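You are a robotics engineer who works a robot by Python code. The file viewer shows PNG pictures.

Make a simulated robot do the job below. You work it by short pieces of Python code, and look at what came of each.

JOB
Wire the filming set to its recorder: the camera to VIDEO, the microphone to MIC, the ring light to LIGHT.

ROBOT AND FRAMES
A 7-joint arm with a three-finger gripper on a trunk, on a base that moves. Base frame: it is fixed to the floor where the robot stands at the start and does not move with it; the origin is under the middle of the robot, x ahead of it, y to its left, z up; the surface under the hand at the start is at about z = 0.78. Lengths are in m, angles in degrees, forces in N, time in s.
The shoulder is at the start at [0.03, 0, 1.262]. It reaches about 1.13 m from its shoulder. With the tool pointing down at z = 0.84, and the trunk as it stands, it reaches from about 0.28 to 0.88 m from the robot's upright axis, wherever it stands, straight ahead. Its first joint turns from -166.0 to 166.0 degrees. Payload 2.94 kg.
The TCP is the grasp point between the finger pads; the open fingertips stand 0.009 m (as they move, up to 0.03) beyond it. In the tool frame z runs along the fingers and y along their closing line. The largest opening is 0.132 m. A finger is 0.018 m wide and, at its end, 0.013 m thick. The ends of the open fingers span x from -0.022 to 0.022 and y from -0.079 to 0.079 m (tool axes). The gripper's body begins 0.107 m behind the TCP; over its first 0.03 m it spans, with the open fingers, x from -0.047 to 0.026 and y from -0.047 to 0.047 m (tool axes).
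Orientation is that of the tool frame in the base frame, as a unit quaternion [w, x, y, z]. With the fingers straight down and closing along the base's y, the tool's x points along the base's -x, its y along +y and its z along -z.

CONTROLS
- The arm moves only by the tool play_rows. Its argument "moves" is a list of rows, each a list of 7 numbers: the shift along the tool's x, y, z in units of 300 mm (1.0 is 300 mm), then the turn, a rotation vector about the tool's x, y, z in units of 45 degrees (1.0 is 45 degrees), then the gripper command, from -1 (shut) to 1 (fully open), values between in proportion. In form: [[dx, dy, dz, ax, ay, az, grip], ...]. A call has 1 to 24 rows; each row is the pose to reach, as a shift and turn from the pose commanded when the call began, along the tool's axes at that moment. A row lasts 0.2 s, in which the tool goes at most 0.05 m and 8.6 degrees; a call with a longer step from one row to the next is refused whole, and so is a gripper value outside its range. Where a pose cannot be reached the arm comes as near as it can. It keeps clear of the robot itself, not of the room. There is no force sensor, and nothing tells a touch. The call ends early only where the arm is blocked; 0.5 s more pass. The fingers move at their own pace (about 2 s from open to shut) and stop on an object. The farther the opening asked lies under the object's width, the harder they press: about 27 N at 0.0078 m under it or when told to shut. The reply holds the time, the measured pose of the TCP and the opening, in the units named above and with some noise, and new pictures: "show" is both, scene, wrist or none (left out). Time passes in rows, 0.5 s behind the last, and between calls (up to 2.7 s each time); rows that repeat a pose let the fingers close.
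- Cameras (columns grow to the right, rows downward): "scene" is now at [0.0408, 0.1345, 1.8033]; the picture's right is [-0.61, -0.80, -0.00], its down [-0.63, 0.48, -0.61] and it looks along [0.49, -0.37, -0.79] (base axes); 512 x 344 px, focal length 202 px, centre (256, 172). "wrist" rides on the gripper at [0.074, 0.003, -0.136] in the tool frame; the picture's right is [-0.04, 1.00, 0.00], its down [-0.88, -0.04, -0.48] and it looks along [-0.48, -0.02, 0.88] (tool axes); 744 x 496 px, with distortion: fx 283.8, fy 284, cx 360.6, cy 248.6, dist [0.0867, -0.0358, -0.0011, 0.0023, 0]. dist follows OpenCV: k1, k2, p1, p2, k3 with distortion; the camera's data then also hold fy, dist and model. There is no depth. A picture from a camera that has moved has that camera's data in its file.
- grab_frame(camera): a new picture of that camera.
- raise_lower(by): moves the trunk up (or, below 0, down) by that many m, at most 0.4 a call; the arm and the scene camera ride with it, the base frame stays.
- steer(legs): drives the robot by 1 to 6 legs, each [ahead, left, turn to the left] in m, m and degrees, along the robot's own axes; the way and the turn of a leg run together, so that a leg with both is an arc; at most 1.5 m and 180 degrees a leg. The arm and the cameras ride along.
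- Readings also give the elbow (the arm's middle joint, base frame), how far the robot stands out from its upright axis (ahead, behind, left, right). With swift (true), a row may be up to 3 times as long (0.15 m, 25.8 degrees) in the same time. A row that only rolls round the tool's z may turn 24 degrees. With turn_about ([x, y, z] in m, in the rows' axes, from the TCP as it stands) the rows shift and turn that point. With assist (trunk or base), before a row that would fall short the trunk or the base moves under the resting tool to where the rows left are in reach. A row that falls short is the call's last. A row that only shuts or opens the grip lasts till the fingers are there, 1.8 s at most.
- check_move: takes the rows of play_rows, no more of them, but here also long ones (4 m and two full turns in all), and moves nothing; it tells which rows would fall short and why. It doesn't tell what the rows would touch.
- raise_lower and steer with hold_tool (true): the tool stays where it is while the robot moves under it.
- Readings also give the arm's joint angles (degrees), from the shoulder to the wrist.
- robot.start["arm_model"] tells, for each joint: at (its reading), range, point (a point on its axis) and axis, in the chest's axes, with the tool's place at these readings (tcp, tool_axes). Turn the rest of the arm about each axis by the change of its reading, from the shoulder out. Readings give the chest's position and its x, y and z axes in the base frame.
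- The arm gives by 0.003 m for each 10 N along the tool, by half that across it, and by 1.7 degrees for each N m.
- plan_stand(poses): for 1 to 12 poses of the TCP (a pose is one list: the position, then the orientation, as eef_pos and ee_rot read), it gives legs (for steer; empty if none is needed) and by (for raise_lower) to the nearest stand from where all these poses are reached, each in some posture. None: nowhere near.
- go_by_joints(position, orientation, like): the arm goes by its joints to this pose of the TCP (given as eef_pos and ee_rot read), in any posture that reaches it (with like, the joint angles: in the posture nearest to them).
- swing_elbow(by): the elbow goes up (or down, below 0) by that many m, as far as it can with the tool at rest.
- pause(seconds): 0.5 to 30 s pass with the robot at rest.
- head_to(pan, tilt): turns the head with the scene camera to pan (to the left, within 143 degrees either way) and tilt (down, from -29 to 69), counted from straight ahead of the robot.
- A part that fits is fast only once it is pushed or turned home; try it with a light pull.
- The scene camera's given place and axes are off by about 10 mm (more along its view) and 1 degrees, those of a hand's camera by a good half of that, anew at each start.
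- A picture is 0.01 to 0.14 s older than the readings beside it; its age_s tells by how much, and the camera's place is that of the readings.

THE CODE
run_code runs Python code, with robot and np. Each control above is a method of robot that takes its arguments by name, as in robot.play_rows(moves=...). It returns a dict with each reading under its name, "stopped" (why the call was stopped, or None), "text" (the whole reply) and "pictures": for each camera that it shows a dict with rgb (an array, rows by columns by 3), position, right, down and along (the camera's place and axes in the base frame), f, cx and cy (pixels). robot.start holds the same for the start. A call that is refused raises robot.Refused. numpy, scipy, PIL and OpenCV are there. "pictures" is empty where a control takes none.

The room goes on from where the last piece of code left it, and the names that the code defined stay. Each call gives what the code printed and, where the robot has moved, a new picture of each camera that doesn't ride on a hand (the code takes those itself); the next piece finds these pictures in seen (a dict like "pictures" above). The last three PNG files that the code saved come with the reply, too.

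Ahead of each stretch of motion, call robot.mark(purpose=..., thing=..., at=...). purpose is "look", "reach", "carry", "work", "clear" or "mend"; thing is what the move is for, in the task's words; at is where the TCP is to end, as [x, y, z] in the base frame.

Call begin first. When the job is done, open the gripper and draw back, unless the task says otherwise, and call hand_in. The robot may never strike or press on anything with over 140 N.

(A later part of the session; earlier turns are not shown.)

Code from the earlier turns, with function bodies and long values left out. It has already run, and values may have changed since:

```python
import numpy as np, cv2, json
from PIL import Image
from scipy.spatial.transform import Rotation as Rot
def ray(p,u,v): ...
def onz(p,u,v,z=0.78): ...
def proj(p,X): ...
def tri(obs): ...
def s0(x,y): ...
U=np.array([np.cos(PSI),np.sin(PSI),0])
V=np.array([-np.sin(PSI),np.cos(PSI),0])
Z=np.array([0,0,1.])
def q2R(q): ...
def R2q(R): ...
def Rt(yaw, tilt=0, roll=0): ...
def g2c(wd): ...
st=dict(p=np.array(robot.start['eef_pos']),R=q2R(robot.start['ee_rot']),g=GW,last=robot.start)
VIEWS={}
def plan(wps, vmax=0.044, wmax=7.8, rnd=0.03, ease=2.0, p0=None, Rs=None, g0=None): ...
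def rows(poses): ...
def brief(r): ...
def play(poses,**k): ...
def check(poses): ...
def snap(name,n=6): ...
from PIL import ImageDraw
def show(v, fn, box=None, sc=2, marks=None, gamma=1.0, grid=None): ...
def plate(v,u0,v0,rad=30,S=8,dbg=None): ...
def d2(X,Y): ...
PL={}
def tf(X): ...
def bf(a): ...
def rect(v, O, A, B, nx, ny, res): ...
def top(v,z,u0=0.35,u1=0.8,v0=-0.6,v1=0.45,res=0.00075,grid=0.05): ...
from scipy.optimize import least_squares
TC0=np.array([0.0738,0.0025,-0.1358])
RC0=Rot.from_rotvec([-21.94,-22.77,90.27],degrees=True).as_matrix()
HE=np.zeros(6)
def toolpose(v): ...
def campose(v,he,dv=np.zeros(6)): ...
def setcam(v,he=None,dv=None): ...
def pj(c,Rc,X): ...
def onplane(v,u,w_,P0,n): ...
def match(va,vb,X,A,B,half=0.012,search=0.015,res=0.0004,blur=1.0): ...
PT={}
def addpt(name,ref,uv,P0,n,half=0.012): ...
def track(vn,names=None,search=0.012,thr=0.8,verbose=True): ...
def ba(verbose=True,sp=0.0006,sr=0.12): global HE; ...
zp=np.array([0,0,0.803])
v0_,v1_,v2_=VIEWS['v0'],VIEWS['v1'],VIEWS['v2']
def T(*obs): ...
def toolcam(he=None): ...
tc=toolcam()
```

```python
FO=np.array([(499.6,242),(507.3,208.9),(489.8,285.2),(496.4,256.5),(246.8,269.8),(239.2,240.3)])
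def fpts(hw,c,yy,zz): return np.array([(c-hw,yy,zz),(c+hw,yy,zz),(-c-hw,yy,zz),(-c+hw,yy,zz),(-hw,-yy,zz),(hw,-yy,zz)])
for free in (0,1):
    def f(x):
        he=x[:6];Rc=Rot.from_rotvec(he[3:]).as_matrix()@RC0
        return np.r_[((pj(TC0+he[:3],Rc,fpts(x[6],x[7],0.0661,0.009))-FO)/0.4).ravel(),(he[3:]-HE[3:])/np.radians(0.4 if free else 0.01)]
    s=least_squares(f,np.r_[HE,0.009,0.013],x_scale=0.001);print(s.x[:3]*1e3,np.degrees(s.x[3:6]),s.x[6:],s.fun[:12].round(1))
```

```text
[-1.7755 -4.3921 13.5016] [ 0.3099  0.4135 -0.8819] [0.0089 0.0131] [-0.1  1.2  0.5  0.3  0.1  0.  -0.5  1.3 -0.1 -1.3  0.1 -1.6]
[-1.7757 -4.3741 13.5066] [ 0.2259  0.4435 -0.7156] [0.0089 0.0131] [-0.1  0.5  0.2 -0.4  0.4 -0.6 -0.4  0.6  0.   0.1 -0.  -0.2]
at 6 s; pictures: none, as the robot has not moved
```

```python
FING=dict(sz=0.0025)
def ba(verbose=True,sp=0.0006,sr=0.12):
    global HE
    vs=[k for k in VIEWS if any(k in P['obs'] and len(P['obs'])>1 for P in PT.values())];ks=[k for k,P in PT.items() if len(P['obs'])>1]
    x0=np.r_[HE,0.009,np.concatenate([VIEWS[k].get('dv',np.zeros(6)) for k in vs]),np.concatenate([PT[k]['X'] for k in ks])]
    ob={vn:([i for i,k in enumerate(ks) if vn in PT[k]['obs']],np.array([PT[k]['obs'][vn] for k in ks if vn in PT[k]['obs']])) for vn in vs}
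    def f(x):
        he=x[:6];D=x[7:7+6*len(vs)].reshape(-1,6);X=x[7+6*len(vs):].reshape(-1,3);r=[]
        for vn,dv in zip(vs,D):
            ix,o=ob[vn];e=((pj(*campose(VIEWS[vn],he,dv),X[ix])-o[:,:2])/o[:,2:]).ravel()
            r.append(np.sign(e)*np.sqrt(2*2.25*(np.sqrt(1+e*e/2.25)-1)))
        r.append(he/np.r_[[0.007]*3,[np.radians(0.6)]*3]);r.append((D/np.r_[[sp]*3,[np.radians(sr)]*3]).ravel())
        r.append(((pj(TC0+he[:3],Rot.from_rotvec(he[3:]).as_matrix()@RC0,fpts(0.0089,0.0131,0.0661,x[6]))-FO)/0.7).ravel());r.append([(x[6]-0.009)/FING['sz']])
        return np.concatenate(r)
    s=least_squares(f,x0,x_scale=0.001,method='lm');x=s.x;HE=x[:6];FING['ztip_open']=x[6];sd=np.sqrt(np.diag(np.linalg.inv(s.jac.T@s.jac)))
    for vn,dv in zip(vs,x[7:7+6*len(vs)].reshape(-1,6)): VIEWS[vn]['dv']=dv
    for vn in VIEWS: setcam(VIEWS[vn])
    for k,X in zip(ks,x[7+6*len(vs):].reshape(-1,3)): PT[k]['X']=X
    for k,P in PT.items():
        if len(P['obs'])==1 and P.get('ref'): P['X']=onplane(VIEWS[P['ref']],*P['obs'][P['ref']][:2],P['X'],P['n'])
    print('HE mm',(HE[:3]*1e3).round(1),'deg',np.degrees(HE[3:]).round(2),'ztip',round(x[6],4),'sd',(sd[:3]*1e3).round(1),np.degrees(sd[3:6]).round(2),'cost',round(s.cost,1),'n',len(s.fun)-len(x))
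    if verbose:
        for vn in vs: print(vn,(VIEWS[vn]['dv'][:3]*1e3).round(1),np.degrees(VIEWS[vn]['dv'][3:]).round(2))
        for k in ks: print(k,tf(PT[k]['X']),{vn:round(float(np.linalg.norm(proj(VIEWS[vn],PT[k]['X'])[0]-o[:2])),1) for vn,o in PT[k]['obs'].items()})
def manual(name,obs,sig=0.6):
    X,e=tri([(VIEWS[a],b,c) for a,b,c in obs]);PT[name]=dict(X=X,obs={a:(b,c,sig) for a,b,c in obs})
manual('tipR',[('v1',371.6,204.3),('v2',119.4,150.0)]);manual('tipL',[('v1',*d2(19,607)),('v2',638.3,133.6)],1.0)
ba()
def hand_pts(wd):
    P=[]
    for z in np.arange(-0.107,0.031,0.006):
        o=wd/2+(0.013 if z>0.012 else 0.02) if z>-0.04 else np.interp(z,[-0.107,-0.04],[0.047,wd/2+0.022])
        for x in (-0.022,0,0.022): P+= [(x,o,z),(x,min(o,wd/2),z)]
        for x in (-0.009,0.009): P+= [(x,-o,z),(x,-min(o,wd/2),z)]
    for z in (-0.107,-0.122,-0.137):
        for x in np.linspace(-0.047,0.026,6):
            for y in np.linspace(-0.047,0.047,7): P.append((x,y,z))
    for z in np.arange(-0.33,-0.137,0.012):
        r_=0.05 if z>-0.21 else 0.06
        for a in np.arange(0,6.28,0.3): P.append((r_*np.cos(a),r_*np.sin(a),z))
    for x in (0.05,0.075,0.1):
        for y in (-0.035,0,0.035):
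            for z in (-0.165,-0.125): P.append((x,y,z))
    return np.array(P)
ZT=0.78
OBS=dict(rec=([0.652,0.095,0],[0.735,0.285,0.852]),camb=([0.652,0.305,0],[0.76,0.40,0.915]),camh=([0.652,0.33,0],[0.72,0.37,0.935]),micb=([0.652,0.02,0],[0.71,0.075,0.852]),mic=([0.659,0.024,0],[0.705,0.07,0.985]),
 pow=([0.652,-0.073,0],[0.71,-0.014,0.852]),pole=([0.677,-0.049,0],[0.688,-0.038,0.98]),ring=([0.67,-0.103,0.97],[0.695,0.017,1.11]),wall=([0.785,-2,0],[1,2,2]))
def clear(poses,wmin=None):
    res={}
    for i,(p_,R_,g_) in enumerate(poses):
        P=hand_pts(g_ if wmin is None else max(g_,wmin[i]))@R_.T+p_;P=np.stack([P@U,P@V,P[:,2]],1)
        for k,(a,b) in OBS.items():
            d=np.linalg.norm(np.maximum(np.maximum(np.array(a)-P,P-np.array(b)),0),axis=1).min()
            if d<res.get(k,(9,))[0]: res[k]=(round(float(d),4),i)
    print('clear',{k:a for k,a in res.items() if a[0]<0.04})
def Rh(head,tilt=0,roll=0): return Rt(-13+head,tilt,roll)
# roll>0: the fingers swing to the left of the heading (the hand leans right)
Rg=Rh(90,4,-7);print(tf(Rg[:,2]))
ps=plan([(bf([0.58,0.29,0.905]),Rh(58,12,-4),0.028),(bf([0.607,0.356,0.85]),Rg,0.028)])
ps=[(a,b,0.028) for a,b,c in ps]
clear(ps,[0.132-max(0,0.2*i-0.3)*0.066 for i in range(len(ps))]);check(ps)
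```

```text
HE mm [-1.3 -4.2 12.5] deg [ 0.28  0.26 -0.66] ztip 0.0077 sd [0.7 0.7 2.4] [0.22 0.3  0.12] cost 4.6 n 33
v0 [-0.  0.  0.] [-0.   -0.01  0.02]
v1 [ 0.   0.  -0.1] [ 0.02  0.01 -0.  ]
v2 [ 0. -0.  0.] [-0.01 -0.    0.  ]
bluefl [ 0.5921 -0.134   0.8006] {'v1': 0.1, 'v0': 0.1}
teal [ 0.5558 -0.1176  0.8003] {'v1': 0.2, 'v0': 0.4}
yelC [ 0.6012 -0.228   0.8006] {'v1': 0.0, 'v0': 0.0}
pinkL [ 0.6293 -0.449   0.7993] {'v1': 0.1, 'v0': 0.2}
pinkL2 [ 0.6518 -0.4395  0.7997] {'v1': 0.0, 'v0': 0.1}
CAM [0.6551 0.3489 0.8198] {'v2': 0.1, 'v1': 0.1}
VID [0.655  0.25   0.8199] {'v2': 0.0, 'v1': 0.0}
OUT [0.656  0.0446 0.8189] {'v2': 0.0, 'v1': 0.0}
POW [ 0.6562 -0.0455  0.8185] {'v2': 0.0, 'v0': 0.1, 'v1': 0.1}
lCAM [0.6549 0.3494 0.8385] {'v2': 0.0, 'v1': 0.1}
lVID [0.6554 0.2507 0.8383] {'v2': 0.0, 'v1': 0.0}
lOUT [0.6561 0.0449 0.837 ] {'v2': 0.0, 'v1': 0.0}
lPOW [ 0.6564 -0.0444  0.837 ] {'v2': 0.0, 'v0': 0.1, 'v1': 0.1}
po1 [ 0.7875 -0.2901  0.912 ] {'v1': 0.0, 'v0': 0.0}
po4 [ 0.7873 -0.2605  0.8769] {'v1': 0.0, 'v0': 0.0}
tipR [ 0.6156 -0.0476  0.7855] {'v1': 0.1, 'v2': 0.1}
tipL [0.6145 0.3886 0.787 ] {'v1': 0.1, 'v2': 0.1}
[ 0.1216  0.0698 -0.9901]
clear {'rec': (0.0398, 9), 'camb': (0.0103, 13), 'camh': (0.0103, 13)}
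14 every row is in reach
at 6 s; pictures: scene
```

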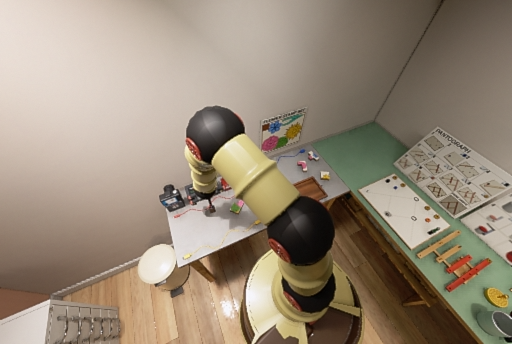

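```python
for k in OBS:
    if k!='wall': OBS[k][0][0]+=0.003;OBS[k][1][0]+=0.003
OBS['wall'][0][0]=0.787
ps=plan([(bf([0.578,0.285,0.905]),Rh(58,12,-4),0.028),(bf([0.605,0.351,0.85]),Rg,0.028)])
ps=[(a,b,0.028) for a,b,c in ps]
robot.mark(purpose='reach',thing='red microphone lead, left plug',at=list(map(float,bf([0.612,0.353,0.812]))))
play(ps)
def view(name,n=8):
    v=snap(name,n);v['raw']=(np.array(v['position']),np.array([v['right'],v['down'],v['along']]).T);setcam(v);return v
v=view('v3');show(v,'a.png');show(v,'b.png',(290,190,450,330),8)
```

```text
t 9.6 stop None pos [0.6667, 0.2054, 0.8513] err mm [-1.8 -0.5  1.3] deg [-0.32  0.07 -0.29] w 0.0286 J [-18.1, 60.1, -6.3, 98.9, -1.0, 19.1, -58.0] chest [0.0074, 0.0041, 1.2583]
a.png box (0, 0, 744, 496) sc 2
b.png box (290, 190, 450, 330) sc 8
at 10 s; pictures: scene, a.png, b.png
```

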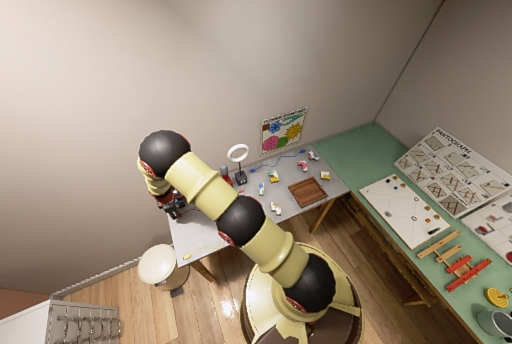

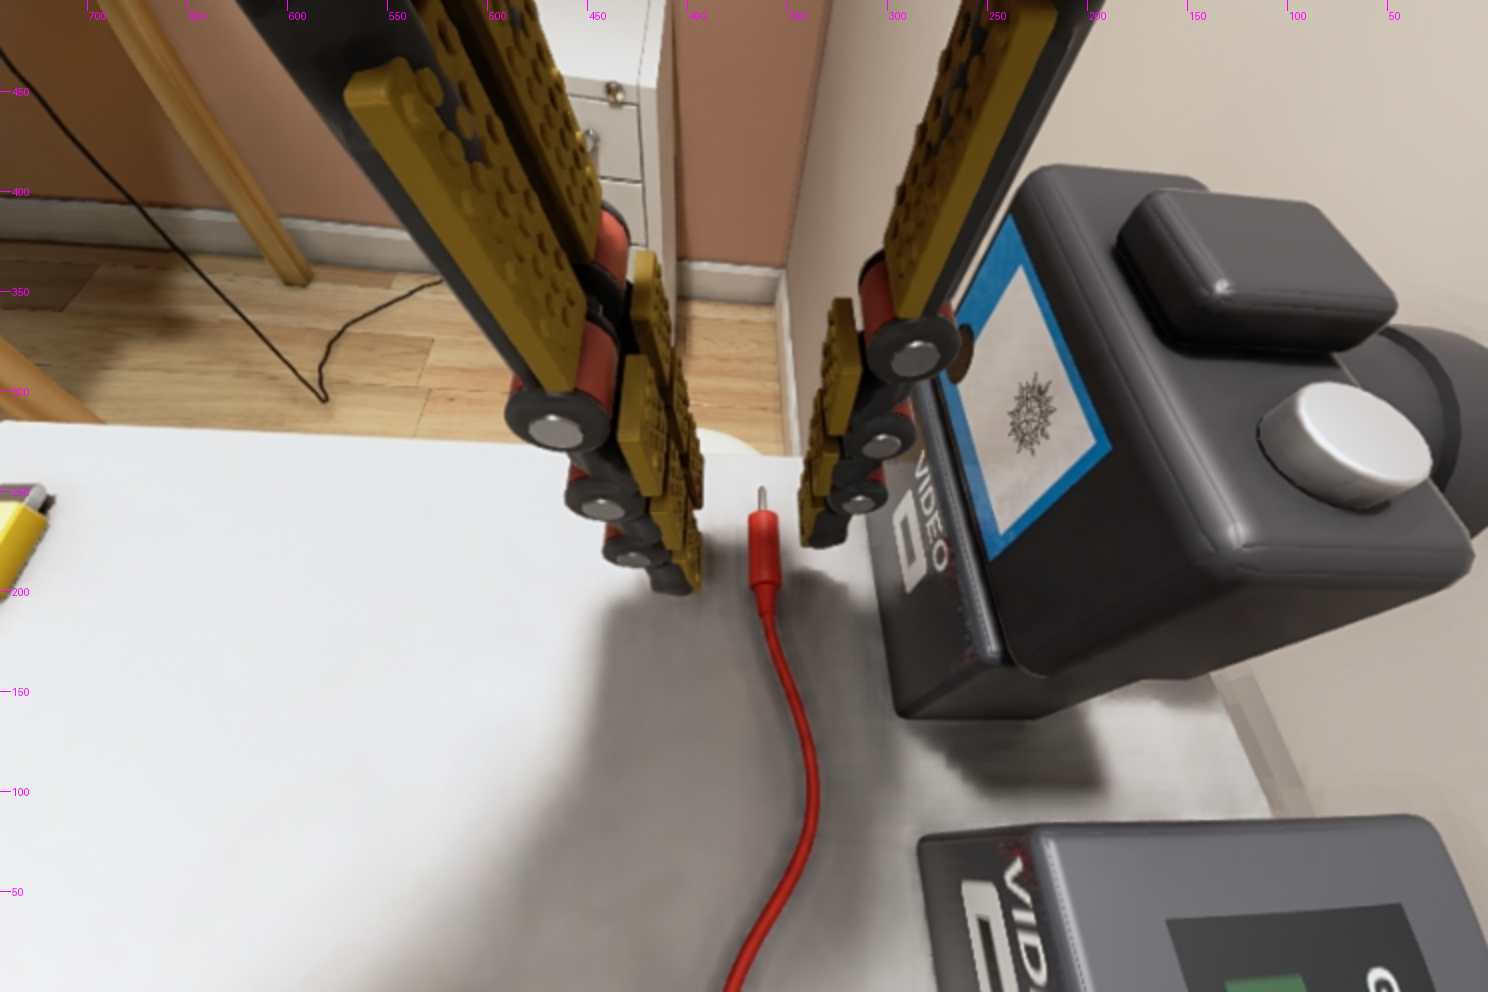

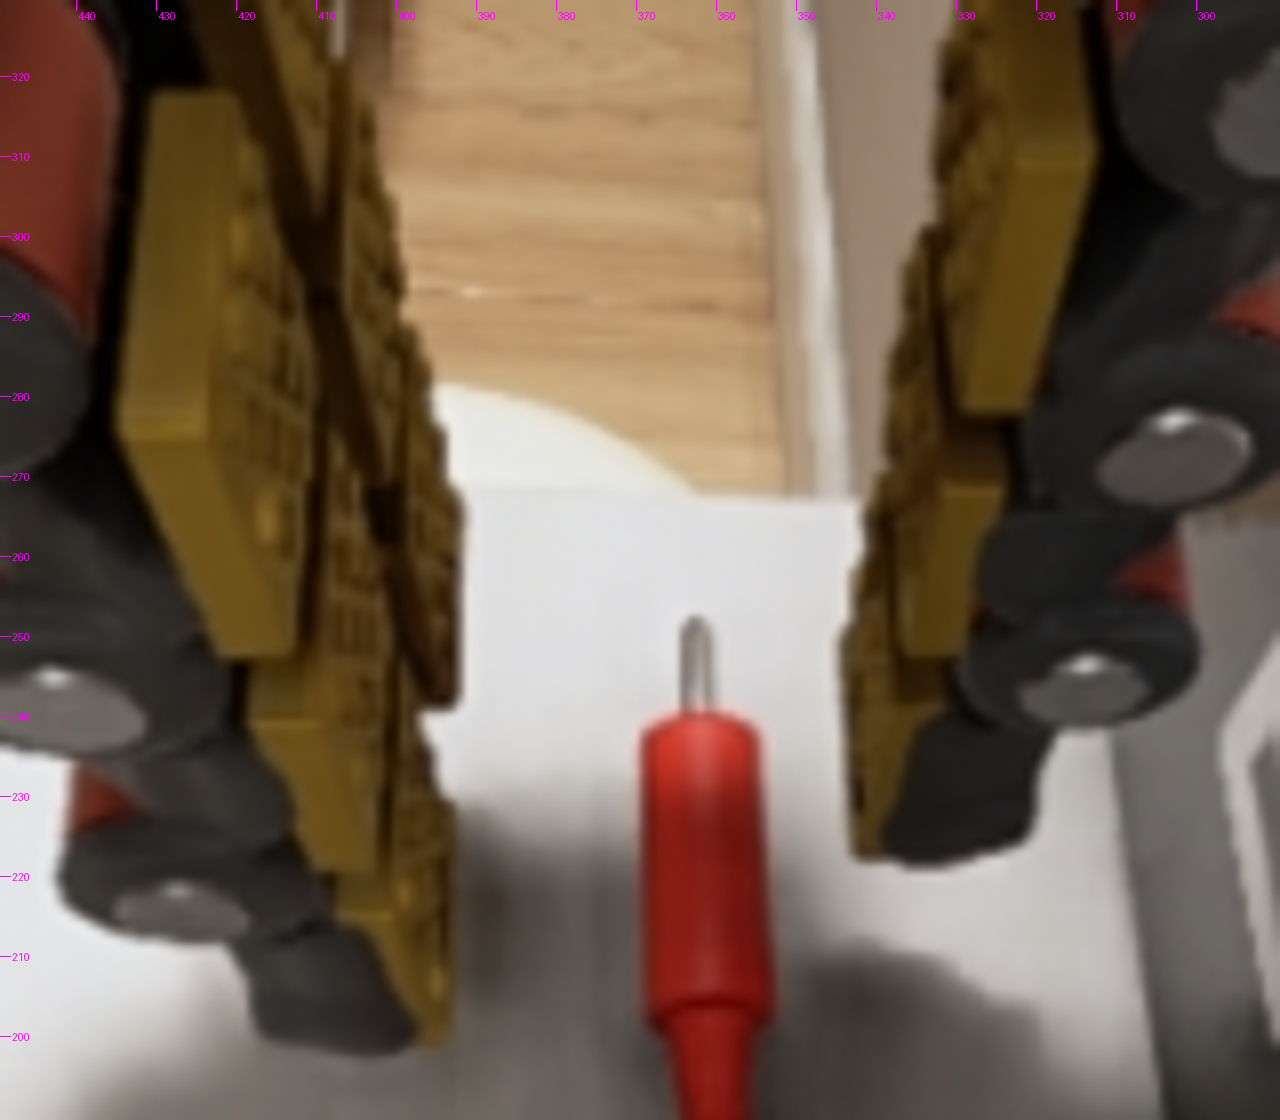

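```python
tc=toolcam();ex=np.array([1.,0,0])
for uv,x in [((393.8,198.7),0.022),((392.6,228.8),0.0042),((392.3,241.0),-0.0042),((391.5,266.5),-0.022),((343,222),0.0089),((344.5,249.7),-0.0089)]: print(onplane(tc,*uv,ex*x,ex))
v=VIEWS['v3']
track('v3',search=0.006,thr=0.7)
print(proj(v,PT['tipL']['X']),proj(v,PT['CAM']['X']),proj(v,PT['VID']['X']))
show(v,'a.png',(260,180,330,290),10,marks=proj(v,PT['CAM']['X']));show(v,'b.png',(200,0,300,90),10,marks=proj(v,PT['VID']['X']));show(v,'c.png',(684,180,744,270),10)
```

```text
[0.022  0.0146 0.0288]
[0.0042 0.0143 0.028 ]
[-0.0042  0.0145  0.0289]
[-0.022   0.0144  0.0288]
[ 0.0089 -0.0143  0.0289]
[-0.0089 -0.0144  0.0281]
v3 [('CAM', 0.9, [0.0, 0.9]), ('lCAM', 0.89, [-0.2, 0.4])]
[[363.5306 253.28  ]] [[289.6702 225.098 ]] [[247.6634   9.632 ]]
a.png box (260, 180, 330, 290) sc 10
b.png box (200, 0, 300, 90) sc 10
c.png box (684, 180, 744, 270) sc 10
at 10 s; pictures: a.png, b.png, c.png
```

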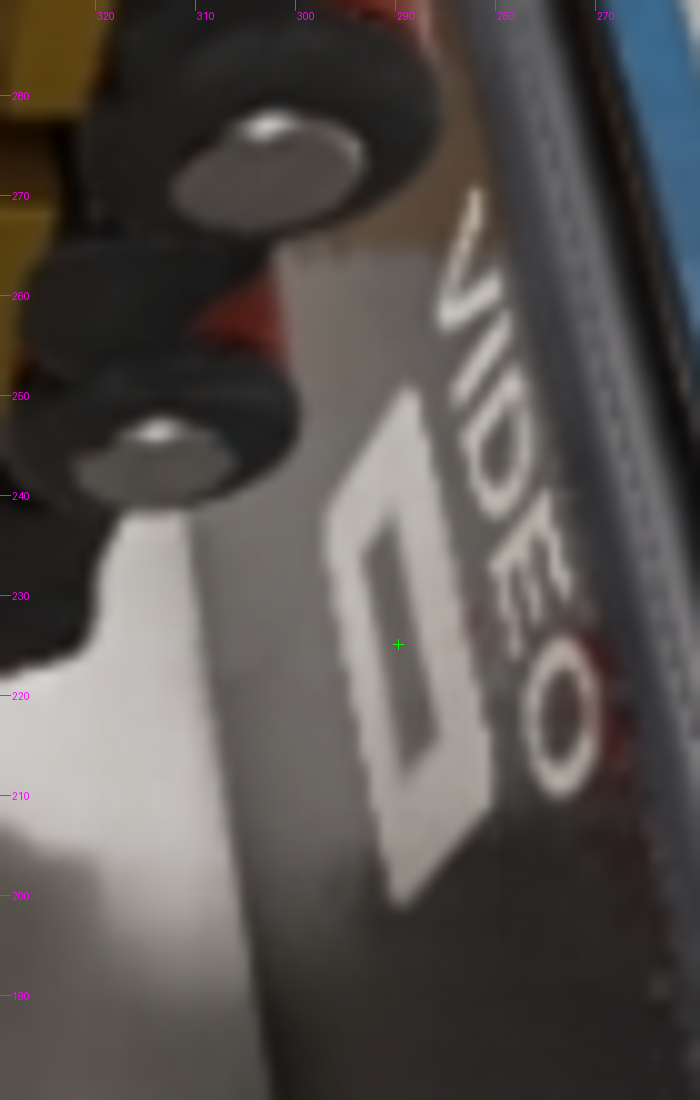

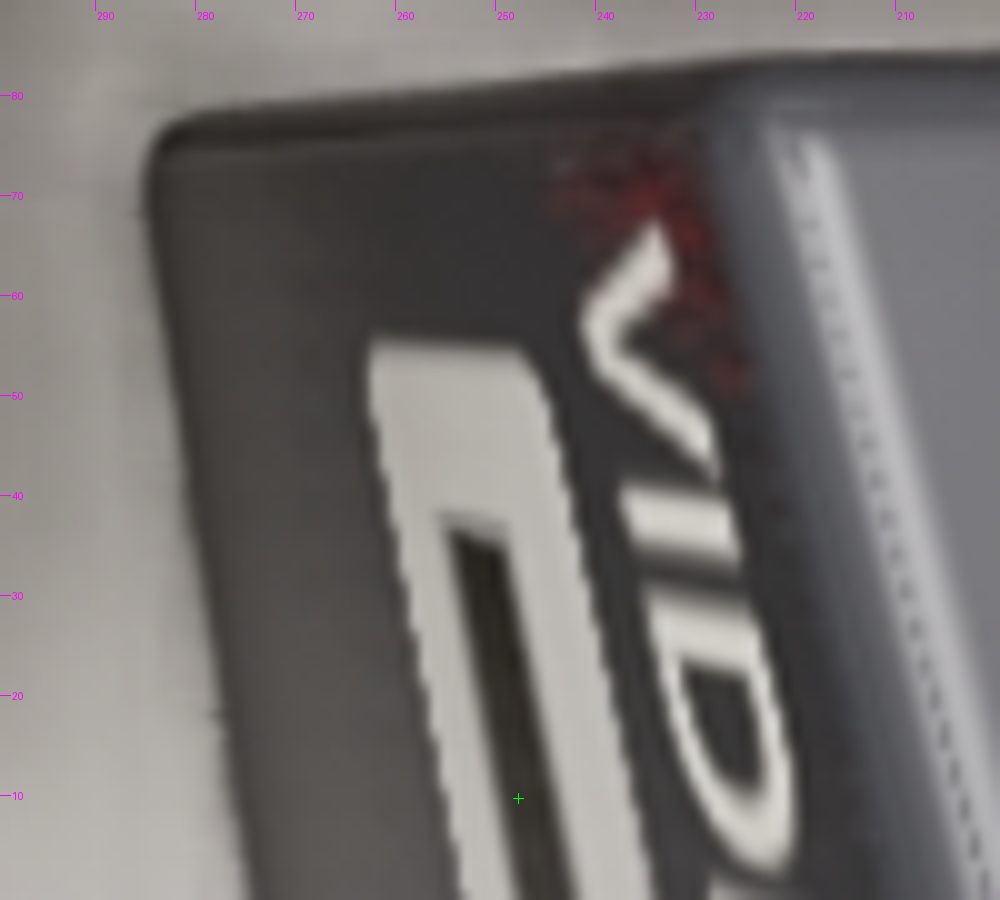

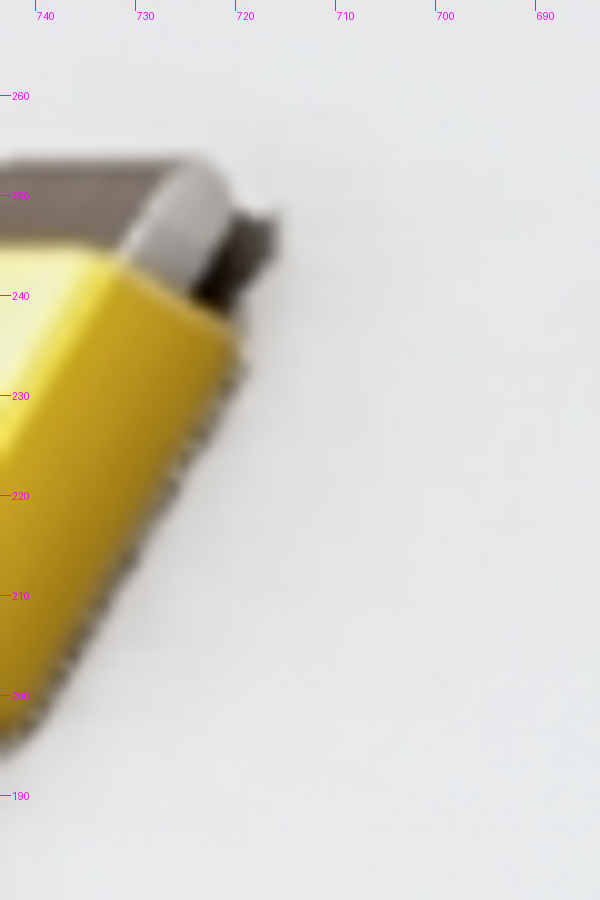

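```python
PT['tipL']['obs']['v3']=(362.5,252.4,0.6);ba(False)
def contour(v,box,fun,thr,S=6):
    x0,y0,x1,y1=[int(a) for a in box];x0=max(x0,0);y0=max(y0,0);c=v['rgb'][y0:y1,x0:x1].astype(np.float32)
    g=cv2.resize(fun(c),None,fx=S,fy=S,interpolation=cv2.INTER_CUBIC)
    if thr<1: thr=thr*np.percentile(g,97)
    cs,_=cv2.findContours((g>thr).astype(np.uint8),cv2.RETR_EXTERNAL,cv2.CHAIN_APPROX_NONE)
    cc=max(cs,key=cv2.contourArea)[:,0].astype(float);k=(cc[:,0]>1)&(cc[:,1]>1)&(cc[:,0]<g.shape[1]-2)&(cc[:,1]<g.shape[0]-2)
    return ((cc[k]+0.5)/S-0.5+[x0,y0])[::3]
def camof(v): return np.array(v['position']),np.array([v['right'],v['down'],v['along']]).T
def hull2(v,P):
    from scipy.spatial import ConvexHull
    q=pj(*camof(v),P);h=ConvexHull(q);return q[h.vertices],h.equations
def sdist(v,parts,pts):
    return np.min([(pts@e[:,:2].T+e[:,2]).max(1) for _,e in (hull2(v,P) for P in parts)],0)
def ring(x,r,n=32): a=np.arange(n)*2*np.pi/n;return np.c_[np.full(n,x),r*np.cos(a),r*np.sin(a)]
def jack(r,L,Lp=0.014):
    # plug frame: origin at the shoulder, +x toward the tip
    return [np.r_[ring(0,r-0.0007),ring(-0.0007,r),ring(-L+0.0007,r),ring(-L,r-0.0007)],np.r_[ring(-L,0.0042),ring(-L-0.012,0.003)],np.r_[ring(0,0.00175),ring(Lp-0.002,0.00175),ring(Lp,0.0005)]]
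def place(parts,o,Rp): return [P@Rp.T+o for P in parts]
def Rp_(head,pitch=0,roll=0): return Rot.from_euler('ZYX',[head-13,-pitch,roll],degrees=True).as_matrix()
def overlay(v,fn,parts,sc=10,pad=14,gamma=0.8,marks=None,box=None):
    hs=[hull2(v,P)[0] for P in parts];a=np.concatenate(hs+([np.atleast_2d(marks)] if marks is not None else []));lo=np.maximum(a.min(0)-pad,0).astype(int);hi=np.minimum(a.max(0)+pad,[744,496]).astype(int)
    if box is not None: lo,hi=np.array(box[:2]),np.array(box[2:])
    show(v,fn,(*lo,*hi),sc,gamma=gamma,marks=marks);im=Image.open(fn);im2=im.copy();d=ImageDraw.Draw(im2)
    for h in hs: d.polygon([((hi[0]-0.5-x)*sc,(hi[1]-0.5-y)*sc) for x,y in h],outline=(0,255,255))
    o=Image.new('RGB',(im.width*2,im.height) if im.width<1.3*im.height else (im.width,im.height*2));o.paste(im,(0,0));o.paste(im2,(im.width,0) if im.width<1.3*im.height else (0,im.height));o.save(fn)
red=lambda c:(c[...,0]-c[...,1])/(c[...,0]+c[...,1]+60)
cs={'v3':contour(VIEWS['v3'],(348,192,376,250),red,0.5),'v2':contour(VIEWS['v2'],(575,120,640,150),red,0.42)}
def f(x):
    o=bf(x[:3]);Rp=Rp_(x[3]*1000);parts=place(jack(x[4],x[5]),o,Rp)
    r=[sdist(VIEWS[k],parts[:2],c)/np.sqrt(len(c)/20)/0.4 for k,c in cs.items()]
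    r.append((o+Rp[:,0]*x[6]-PT['tipL']['X'])/0.0004)
    return np.concatenate(r)
s=least_squares(f,[0.614,0.374,0.786,0.09,0.006,0.029,0.014],x_scale=0.001,diff_step=1e-4,loss='soft_l1');print(s.x,s.cost,tf(PT['tipL']['X']))
x=s.x;parts=place(jack(x[4],x[5],x[6]),bf(x[:3]),Rp_(x[3]*1000))
overlay(VIEWS['v3'],'a.png',parts);overlay(VIEWS['v2'],'b.png',parts)
for n,xy in dict(rec=(285,70),rec2=(275,0),cam=(311,236),cam2=(302.5,180)).items(): print(n,tf(onplane(VIEWS['v3'],*xy,0.655*U,U)))
```

```text
HE mm [-1.3 -4.  11.9] deg [ 0.35  0.23 -0.67] ztip 0.0072 sd [0.5 0.4 1.8] [0.14 0.22 0.1 ] cost 6.1 n 39
[0.6156 0.3765 0.7844 0.0902 0.0056 0.0284 0.0132] 22.844157728840102 [0.6155 0.3896 0.7854]
a.png box (338, 169, 383, 266) sc 10
b.png box (552, 112, 651, 156) sc 10
rec [0.655  0.2706 0.7873]
rec2 [0.655  0.2422 0.7862]
cam [0.655  0.3758 0.7859]
cam2 [0.655  0.3321 0.7862]
at 10 s; pictures: a.png, b.png
```

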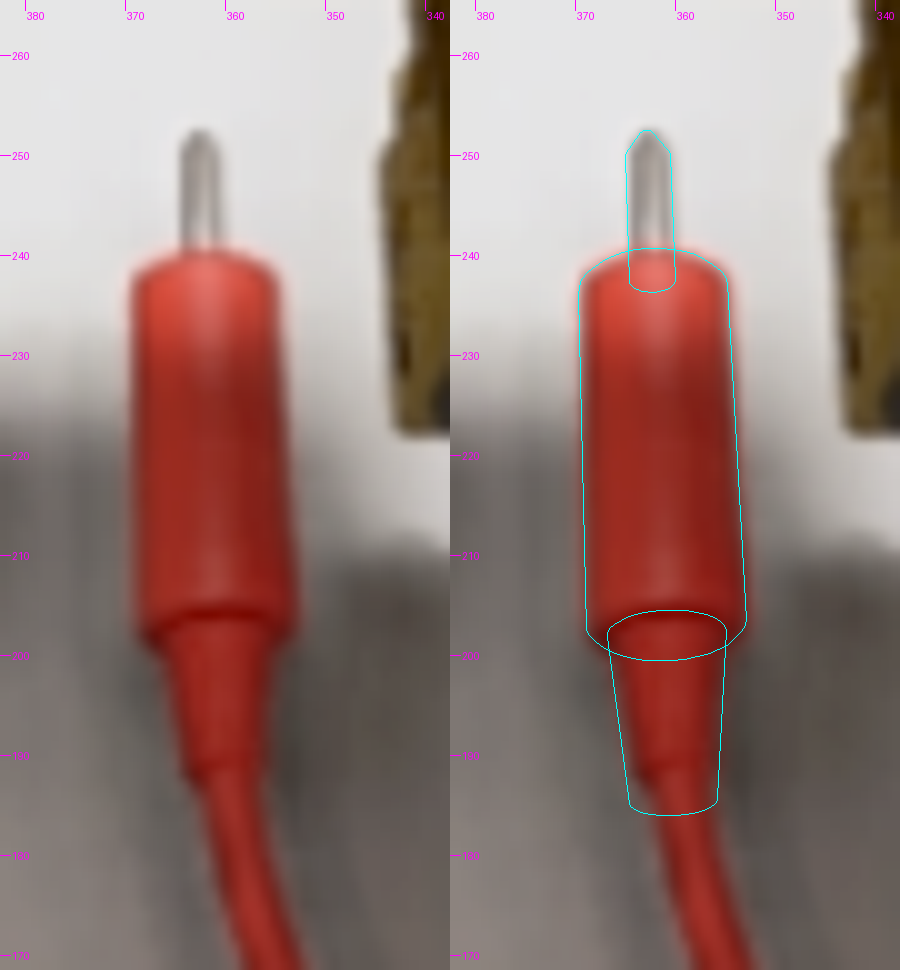

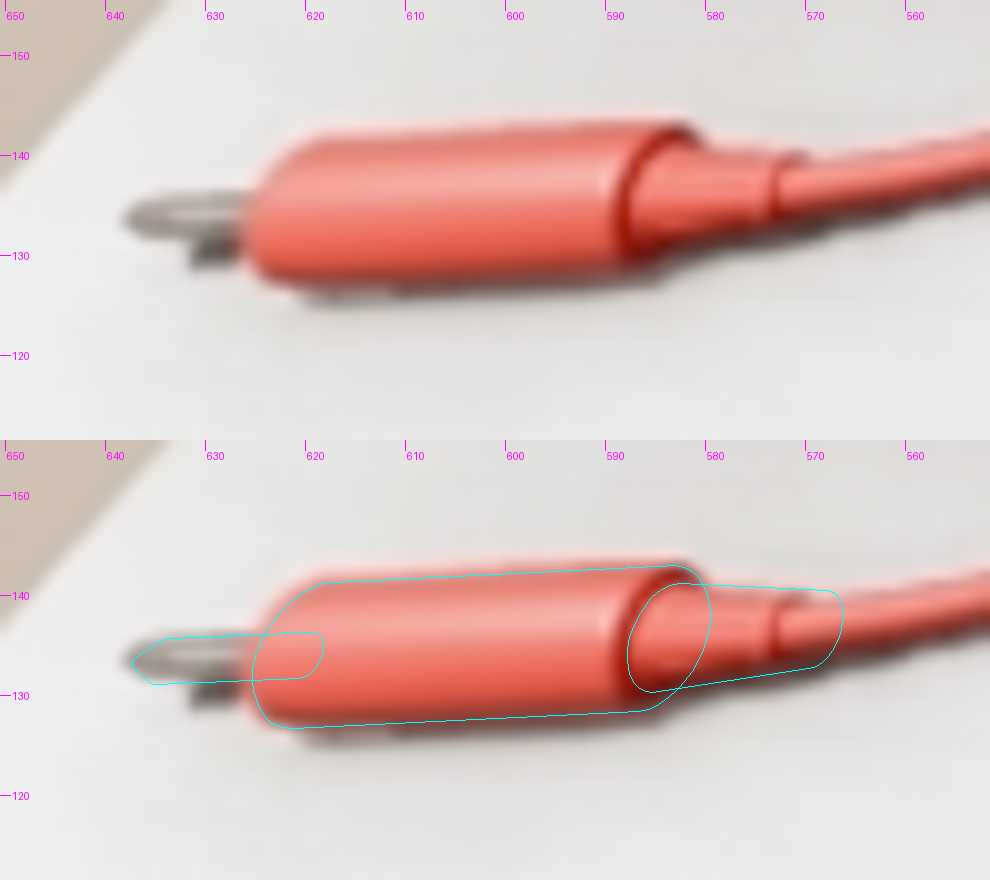

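```python
v3_=VIEWS['v3']
print('scr TL',T(('v2',*d2(121,430)),('v3',*d2(1010,213))))
print('scr TR',T(('v1',*d2(33,411)),('v3',*d2(1111,447))))
print('scr BR',T(('v1',*d2(90,472)),('v3',*d2(990,560))))
for n,xy in dict(TL=(1038,172),TR=(1232,540),edge=(1130,350)).items(): print(n,tf(onplane(v3_,*d2(*xy),0.657*U,U)))
for z in (0.905,0.915,0.925):
    print(z,[tf(onz(v3_,*d2(*xy),z)) for xy in [(1160,197),(1222,288),(1310,205),(1395,297)]])
tc=toolcam()
for n,xy,x in [('hub1',(556,431),0.0235),('hub1 out',(505,418),0.022),('hub2',(603,508),0.0235),('hub2 out',(565,497),0.022),('hub3',(632,557),0.0235),('hub3 out',(602,548),0.022),('s hub1',(915,357),0.0105),('s hub1 out',(960,345),0.009),('s link out',(1092,0),0.004),('s link out',(1092,0),-0.004),('r link out',(238,0),0.018)]:
    print(n,onplane(tc,*d2(*xy),ex*x,ex))
ss=np.array([robot.grab_frame(camera='scene')['pictures']['scene']['rgb'] for i in range(8)],float).mean(0).astype(np.uint8)
Image.fromarray(ss).crop((130,125,230,235)).resize((1000,1100),Image.BICUBIC).save('c.png')
sp=robot.grab_frame(camera='scene')['pictures']['scene'];print(sp['position'])
show(v1_,'a.png',(640,200,744,340),8,gamma=0.6)
```

```text
scr TL (array([0.6585, 0.3921, 0.8993]), [0.0003, 0.0003])
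scr TR (array([0.6621, 0.3289, 0.8959]), [0.0001, 0.0001])
scr BR (array([0.6586, 0.3263, 0.8552]), [0.0003, 0.0003])
TL [0.657  0.3867 0.9108]
TR [0.657  0.3024 0.9118]
edge [0.657  0.3359 0.9115]
0.905 [array([0.6907, 0.3926, 0.905 ]), array([0.691 , 0.3622, 0.905 ]), array([0.7295, 0.3953, 0.905 ]), array([0.7306, 0.364 , 0.905 ])]
0.915 [array([0.675 , 0.3736, 0.915 ]), array([0.6752, 0.348 , 0.915 ]), array([0.7077, 0.3759, 0.915 ]), array([0.7087, 0.3494, 0.915 ])]
0.925 [array([0.6593, 0.3546, 0.925 ]), array([0.6595, 0.3337, 0.925 ]), array([0.686 , 0.3565, 0.925 ]), array([0.6868, 0.3349, 0.925 ])]
hub1 [ 0.0235  0.0277 -0.0533]
hub1 out [ 0.022   0.0346 -0.0547]
hub2 [ 0.0235  0.0271 -0.0281]
hub2 out [ 0.022   0.0336 -0.03  ]
hub3 [ 0.0235  0.0266 -0.0035]
hub3 out [ 0.022   0.0329 -0.0056]
s hub1 [ 0.0105 -0.0277 -0.0533]
s hub1 out [ 0.009  -0.0349 -0.0541]
s link out [ 0.004  -0.0354 -0.0959]
s link out [-0.004  -0.0394 -0.0926]
r link out [ 0.018   0.036  -0.1018]
[0.0475 0.1439 1.7997]
a.png box (640, 200, 744, 340) sc 8
at 10 s; pictures: c.png, a.png
```

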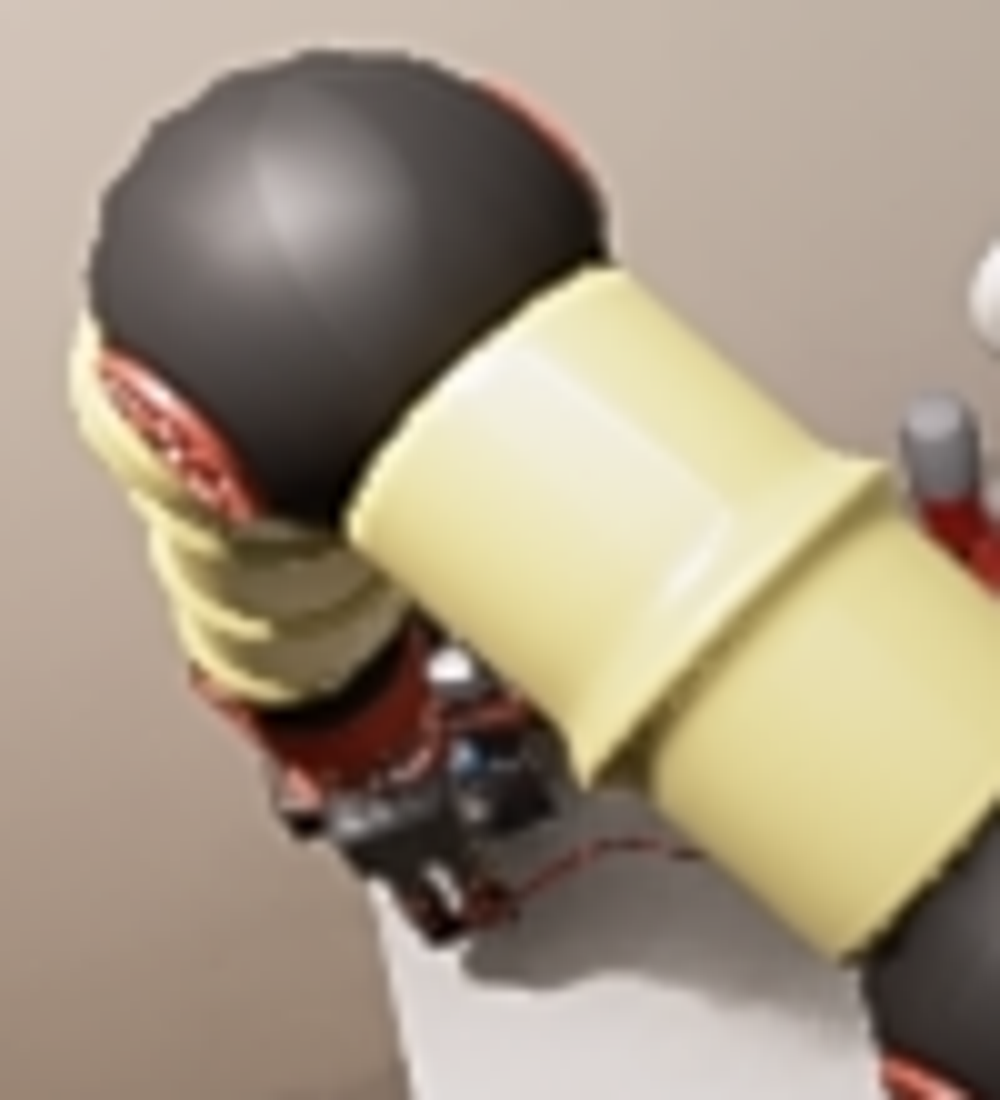

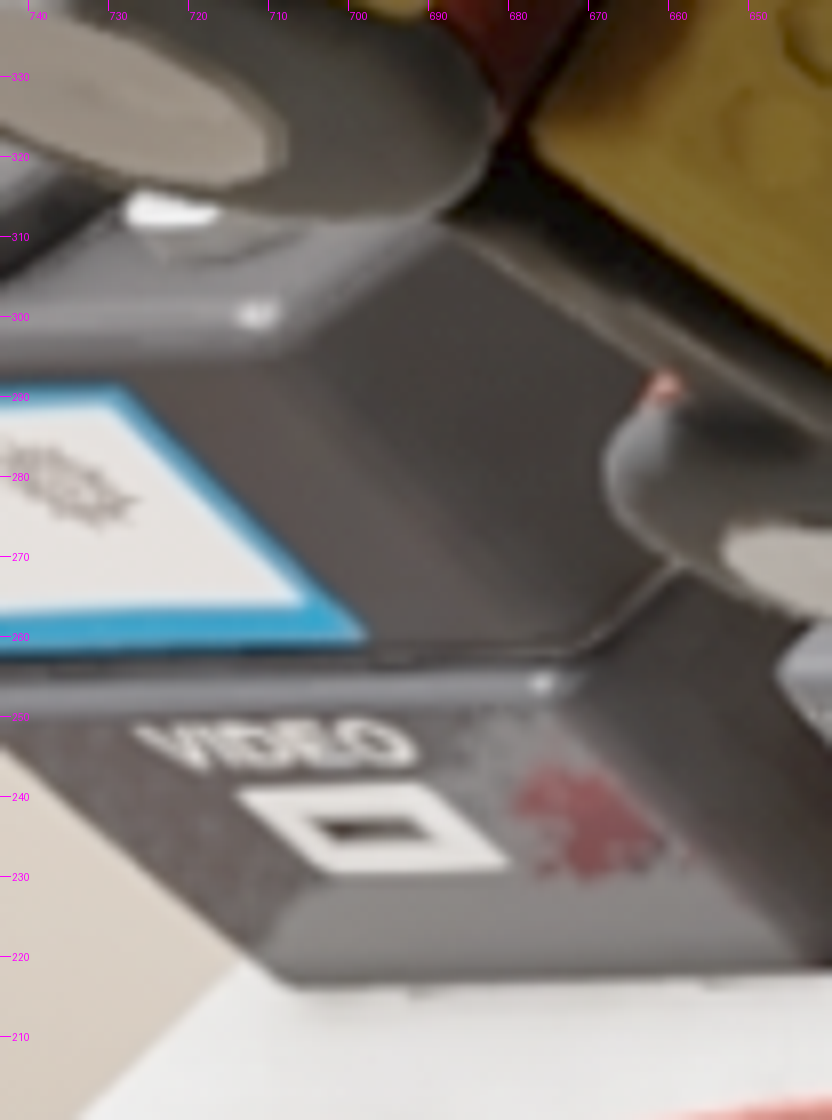

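```python
OBS['camb']=([0.655,0.30,0],[0.76,0.40,0.85]);OBS['cam']=([0.659,0.30,0],[0.76,0.40,0.911]);OBS['camh']=([0.664,0.333,0],[0.72,0.367,0.923])
def actual(v):
    p_,R_=v['tp'];dv=v['dv'];return p_+dv[:3],Rot.from_rotvec(dv[3:]).as_matrix()@R_
def sync(v):
    p_,R_=actual(v);print('sync',((p_-st['p'])*1e3).round(1),Rot.from_matrix(R_@st['R'].T).as_rotvec(degrees=True).round(2));st['p'],st['R']=p_,R_
for k in VIEWS:
    p_,R_=actual(VIEWS[k]);print(k,((p_-VIEWS[k]['cp'])*1e3).round(1),Rot.from_matrix(R_@VIEWS[k]['cR'].T).as_rotvec(degrees=True).round(2))
sync(VIEWS['v3'])
ZTIP=0.0283
def grasp_pose(o,head,tilt,roll,xs,over):
    R_=Rh(head,tilt,roll);a=Rp_(head)[:,0]
    c=o-a*(xs-0.0065)      # point of the plug's axis between the pads
    return c-R_@np.array([-0.0065,0,ZTIP-over]),R_
oL=bf([0.6156,0.3761,0.785])
pg,Rg=grasp_pose(oL,90,2,-3,0.024,0.003)
print(tf(pg),'lowest',min((pg+Rg@np.array([x,y,ZTIP]))[2] for x in(-.022,.022) for y in (-0.022,0.022)))
ps=plan([(pg-Rg[:,2]*0.016,Rg,0.022),(pg,Rg,0.022)],vmax=0.014,rnd=0.008);ps=[(a,b,0.022) for a,b,c in ps]
clear(ps);print(len(ps))
robot.mark(purpose='reach',thing='red microphone lead, left plug',at=list(map(float,pg)))
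play(ps)
v=view('v4');track('v4',search=0.005,thr=0.75)
show(v,'a.png');overlay(v,'b.png',place(jack(0.0055,0.028),oL,Rp_(90)),box=(325,180,415,300),sc=8)
```

```text
v0 [ 0.4 -0.1 -0.2] [0.08 0.07 0.01]
v1 [-0.9  1.1  1.2] [-0.22  0.12 -0.18]
v2 [-1.3  0.3  0.9] [-0.05  0.26  0.04]
v3 [-1.7  0.3  1.1] [-0.27  0.02 -0.34]
sync [-1.7  0.3  1.1] [-0.27  0.02 -0.34]
[0.6143 0.3512 0.81  ] lowest 0.7798612728303602
clear {'camb': (0.0094, 5), 'camh': (0.0084, 5), 'cam': (0.0047, 5)}
6
t 11.1 stop None pos [0.6794, 0.2042, 0.8106] err mm [1.8 0.2 0.6] deg [0.48 0.23 0.37] w 0.0223 J [-17.2, 66.5, -6.5, 91.0, 1.5, 25.2, -61.5] chest [0.0077, 0.0042, 1.2583]
v4 []
a.png box (0, 0, 744, 496) sc 2
b.png box (325, 180, 415, 300) sc 8
at 11 s; pictures: scene, a.png, b.png
```

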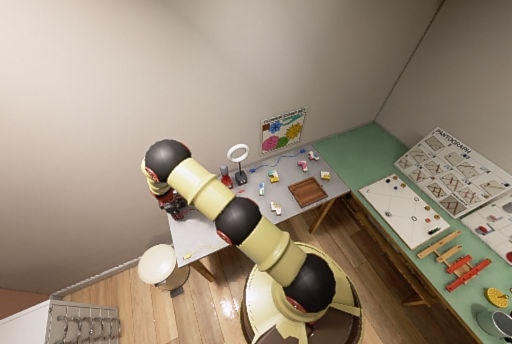

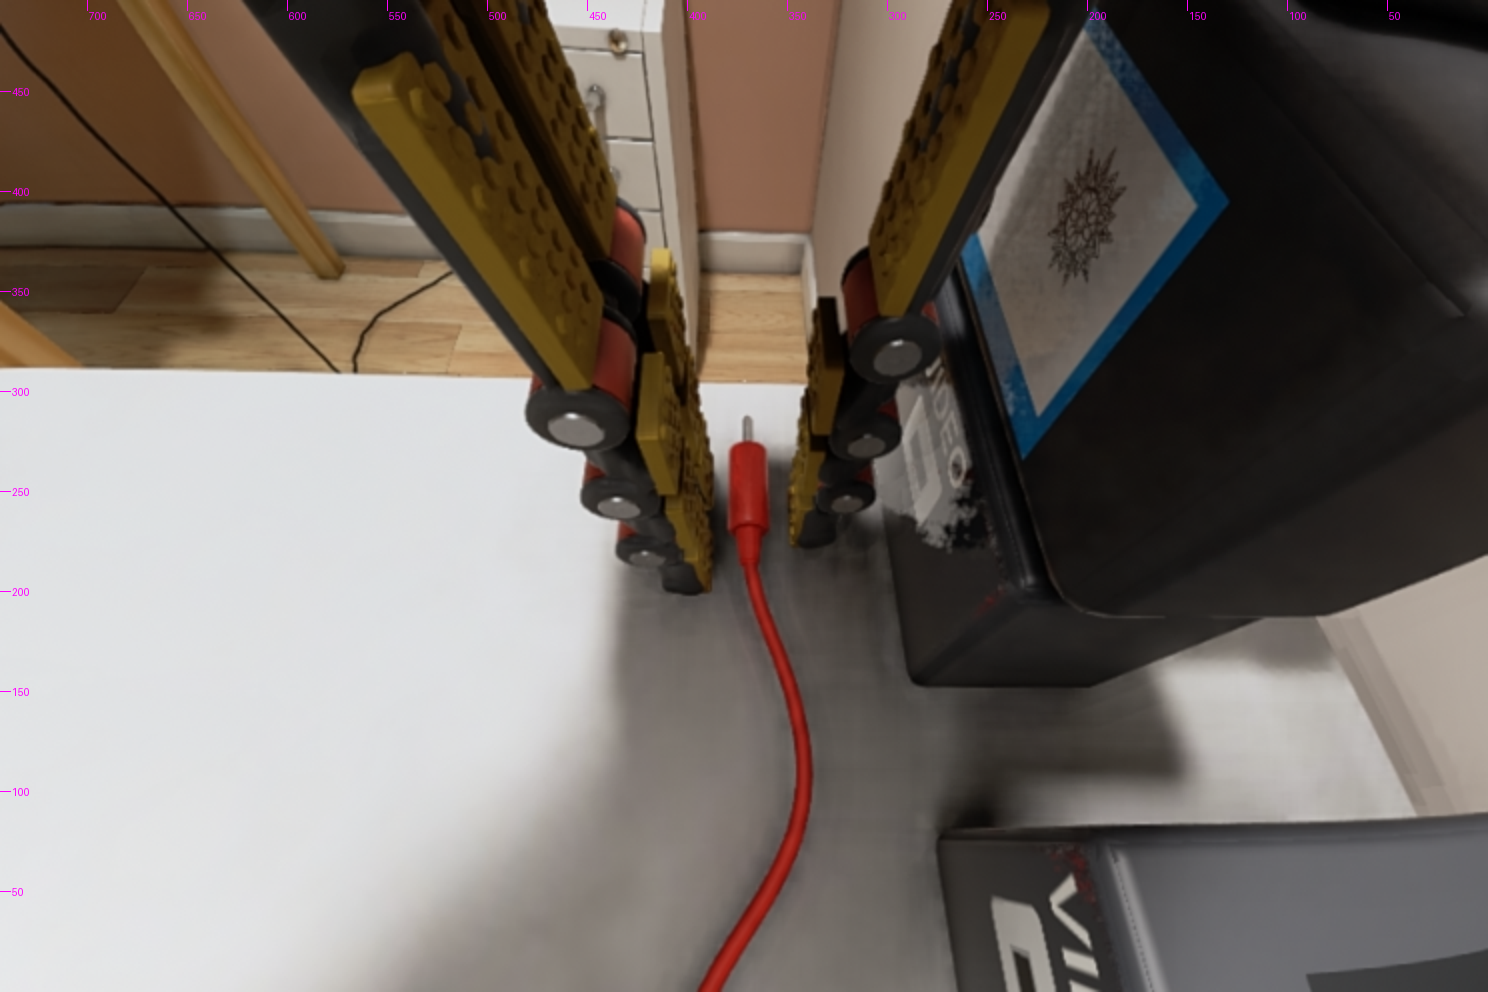

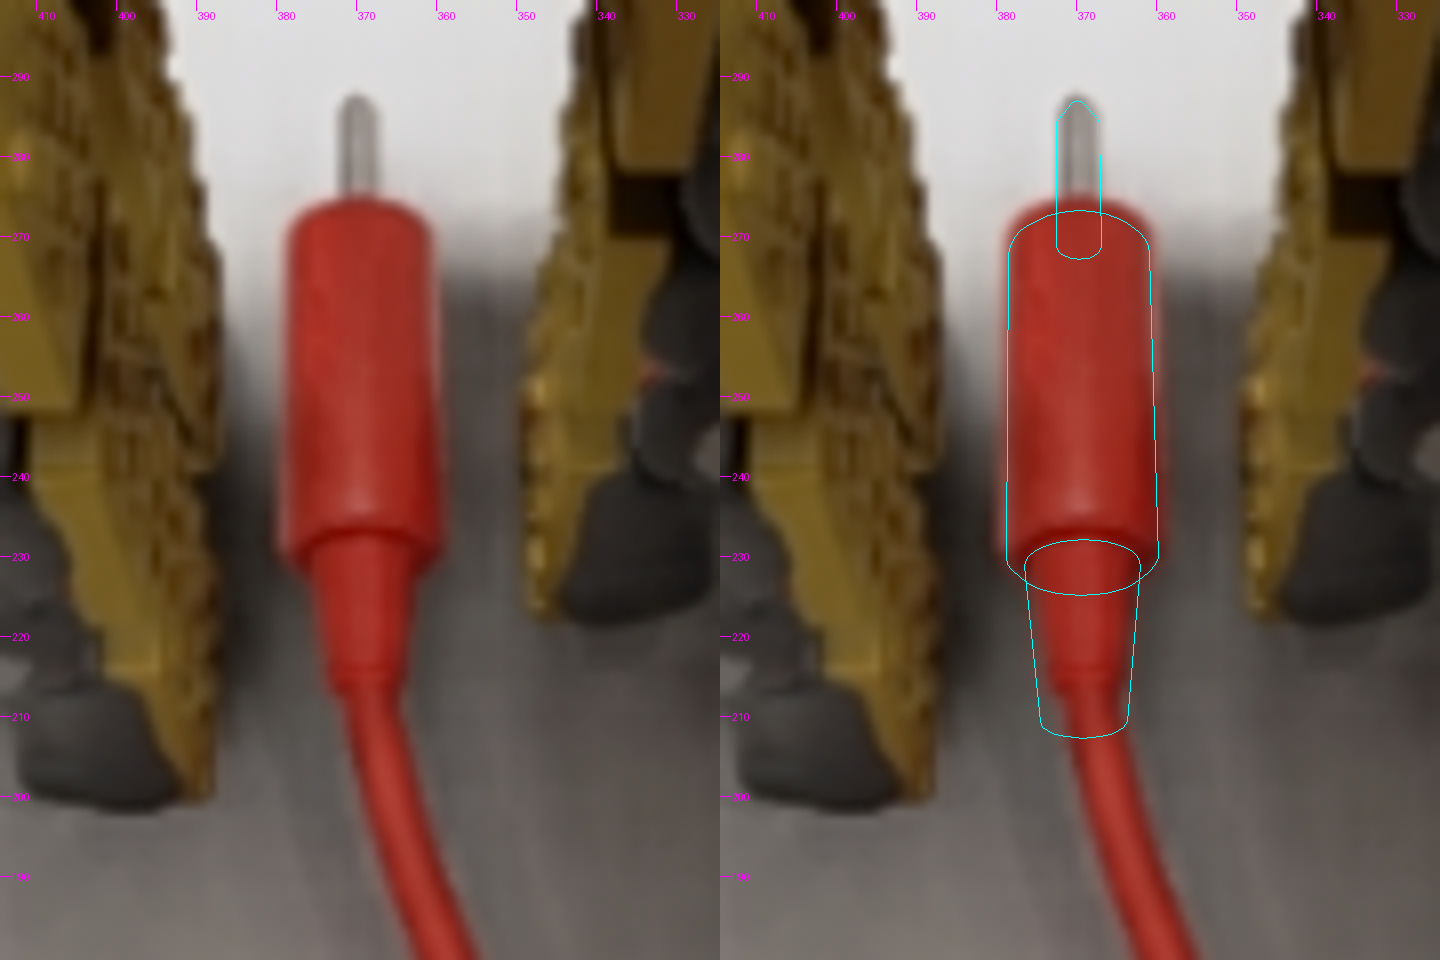

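```python
# undo the earlier re-sync in x, y and turn: that error was only the arm's lag
v3_=VIEWS['v3'];pa,Ra=actual(v3_)
dR=v3_['cR']@Ra.T
st['R']=dR@st['R'];st['p']=v3_['cp']+dR@(st['p']-pa)+np.array([0,0,0.0011])
PT['tipL']['obs']['v4']=(370.0,287.6,0.5);ba(False)
def grip(wd,n=1):
    return play([(st['p'],st['R'],wd)]*n)
grip(0.0)
v=view('v5');overlay(v,'b.png',place(jack(0.0055,0.028),oL,Rp_(90)),box=(325,180,415,300),sc=8)
```

```text
HE mm [-1.3 -4.1 12.1] deg [ 0.31  0.23 -0.66] ztip 0.0074 sd [0.5 0.4 1.8] [0.13 0.22 0.1 ] cost 6.5 n 41
t 12.8 stop None pos [0.6776, 0.2041, 0.8121] err mm [-1.7  0.1  2.1] deg [0.05 0.27 0.03] w 0.0121 J [-17.2, 66.4, -6.5, 91.0, 1.4, 25.2, -61.5] chest [0.0079, 0.0042, 1.2583]
b.png box (325, 180, 415, 300) sc 8
at 13 s; pictures: scene, b.png
```

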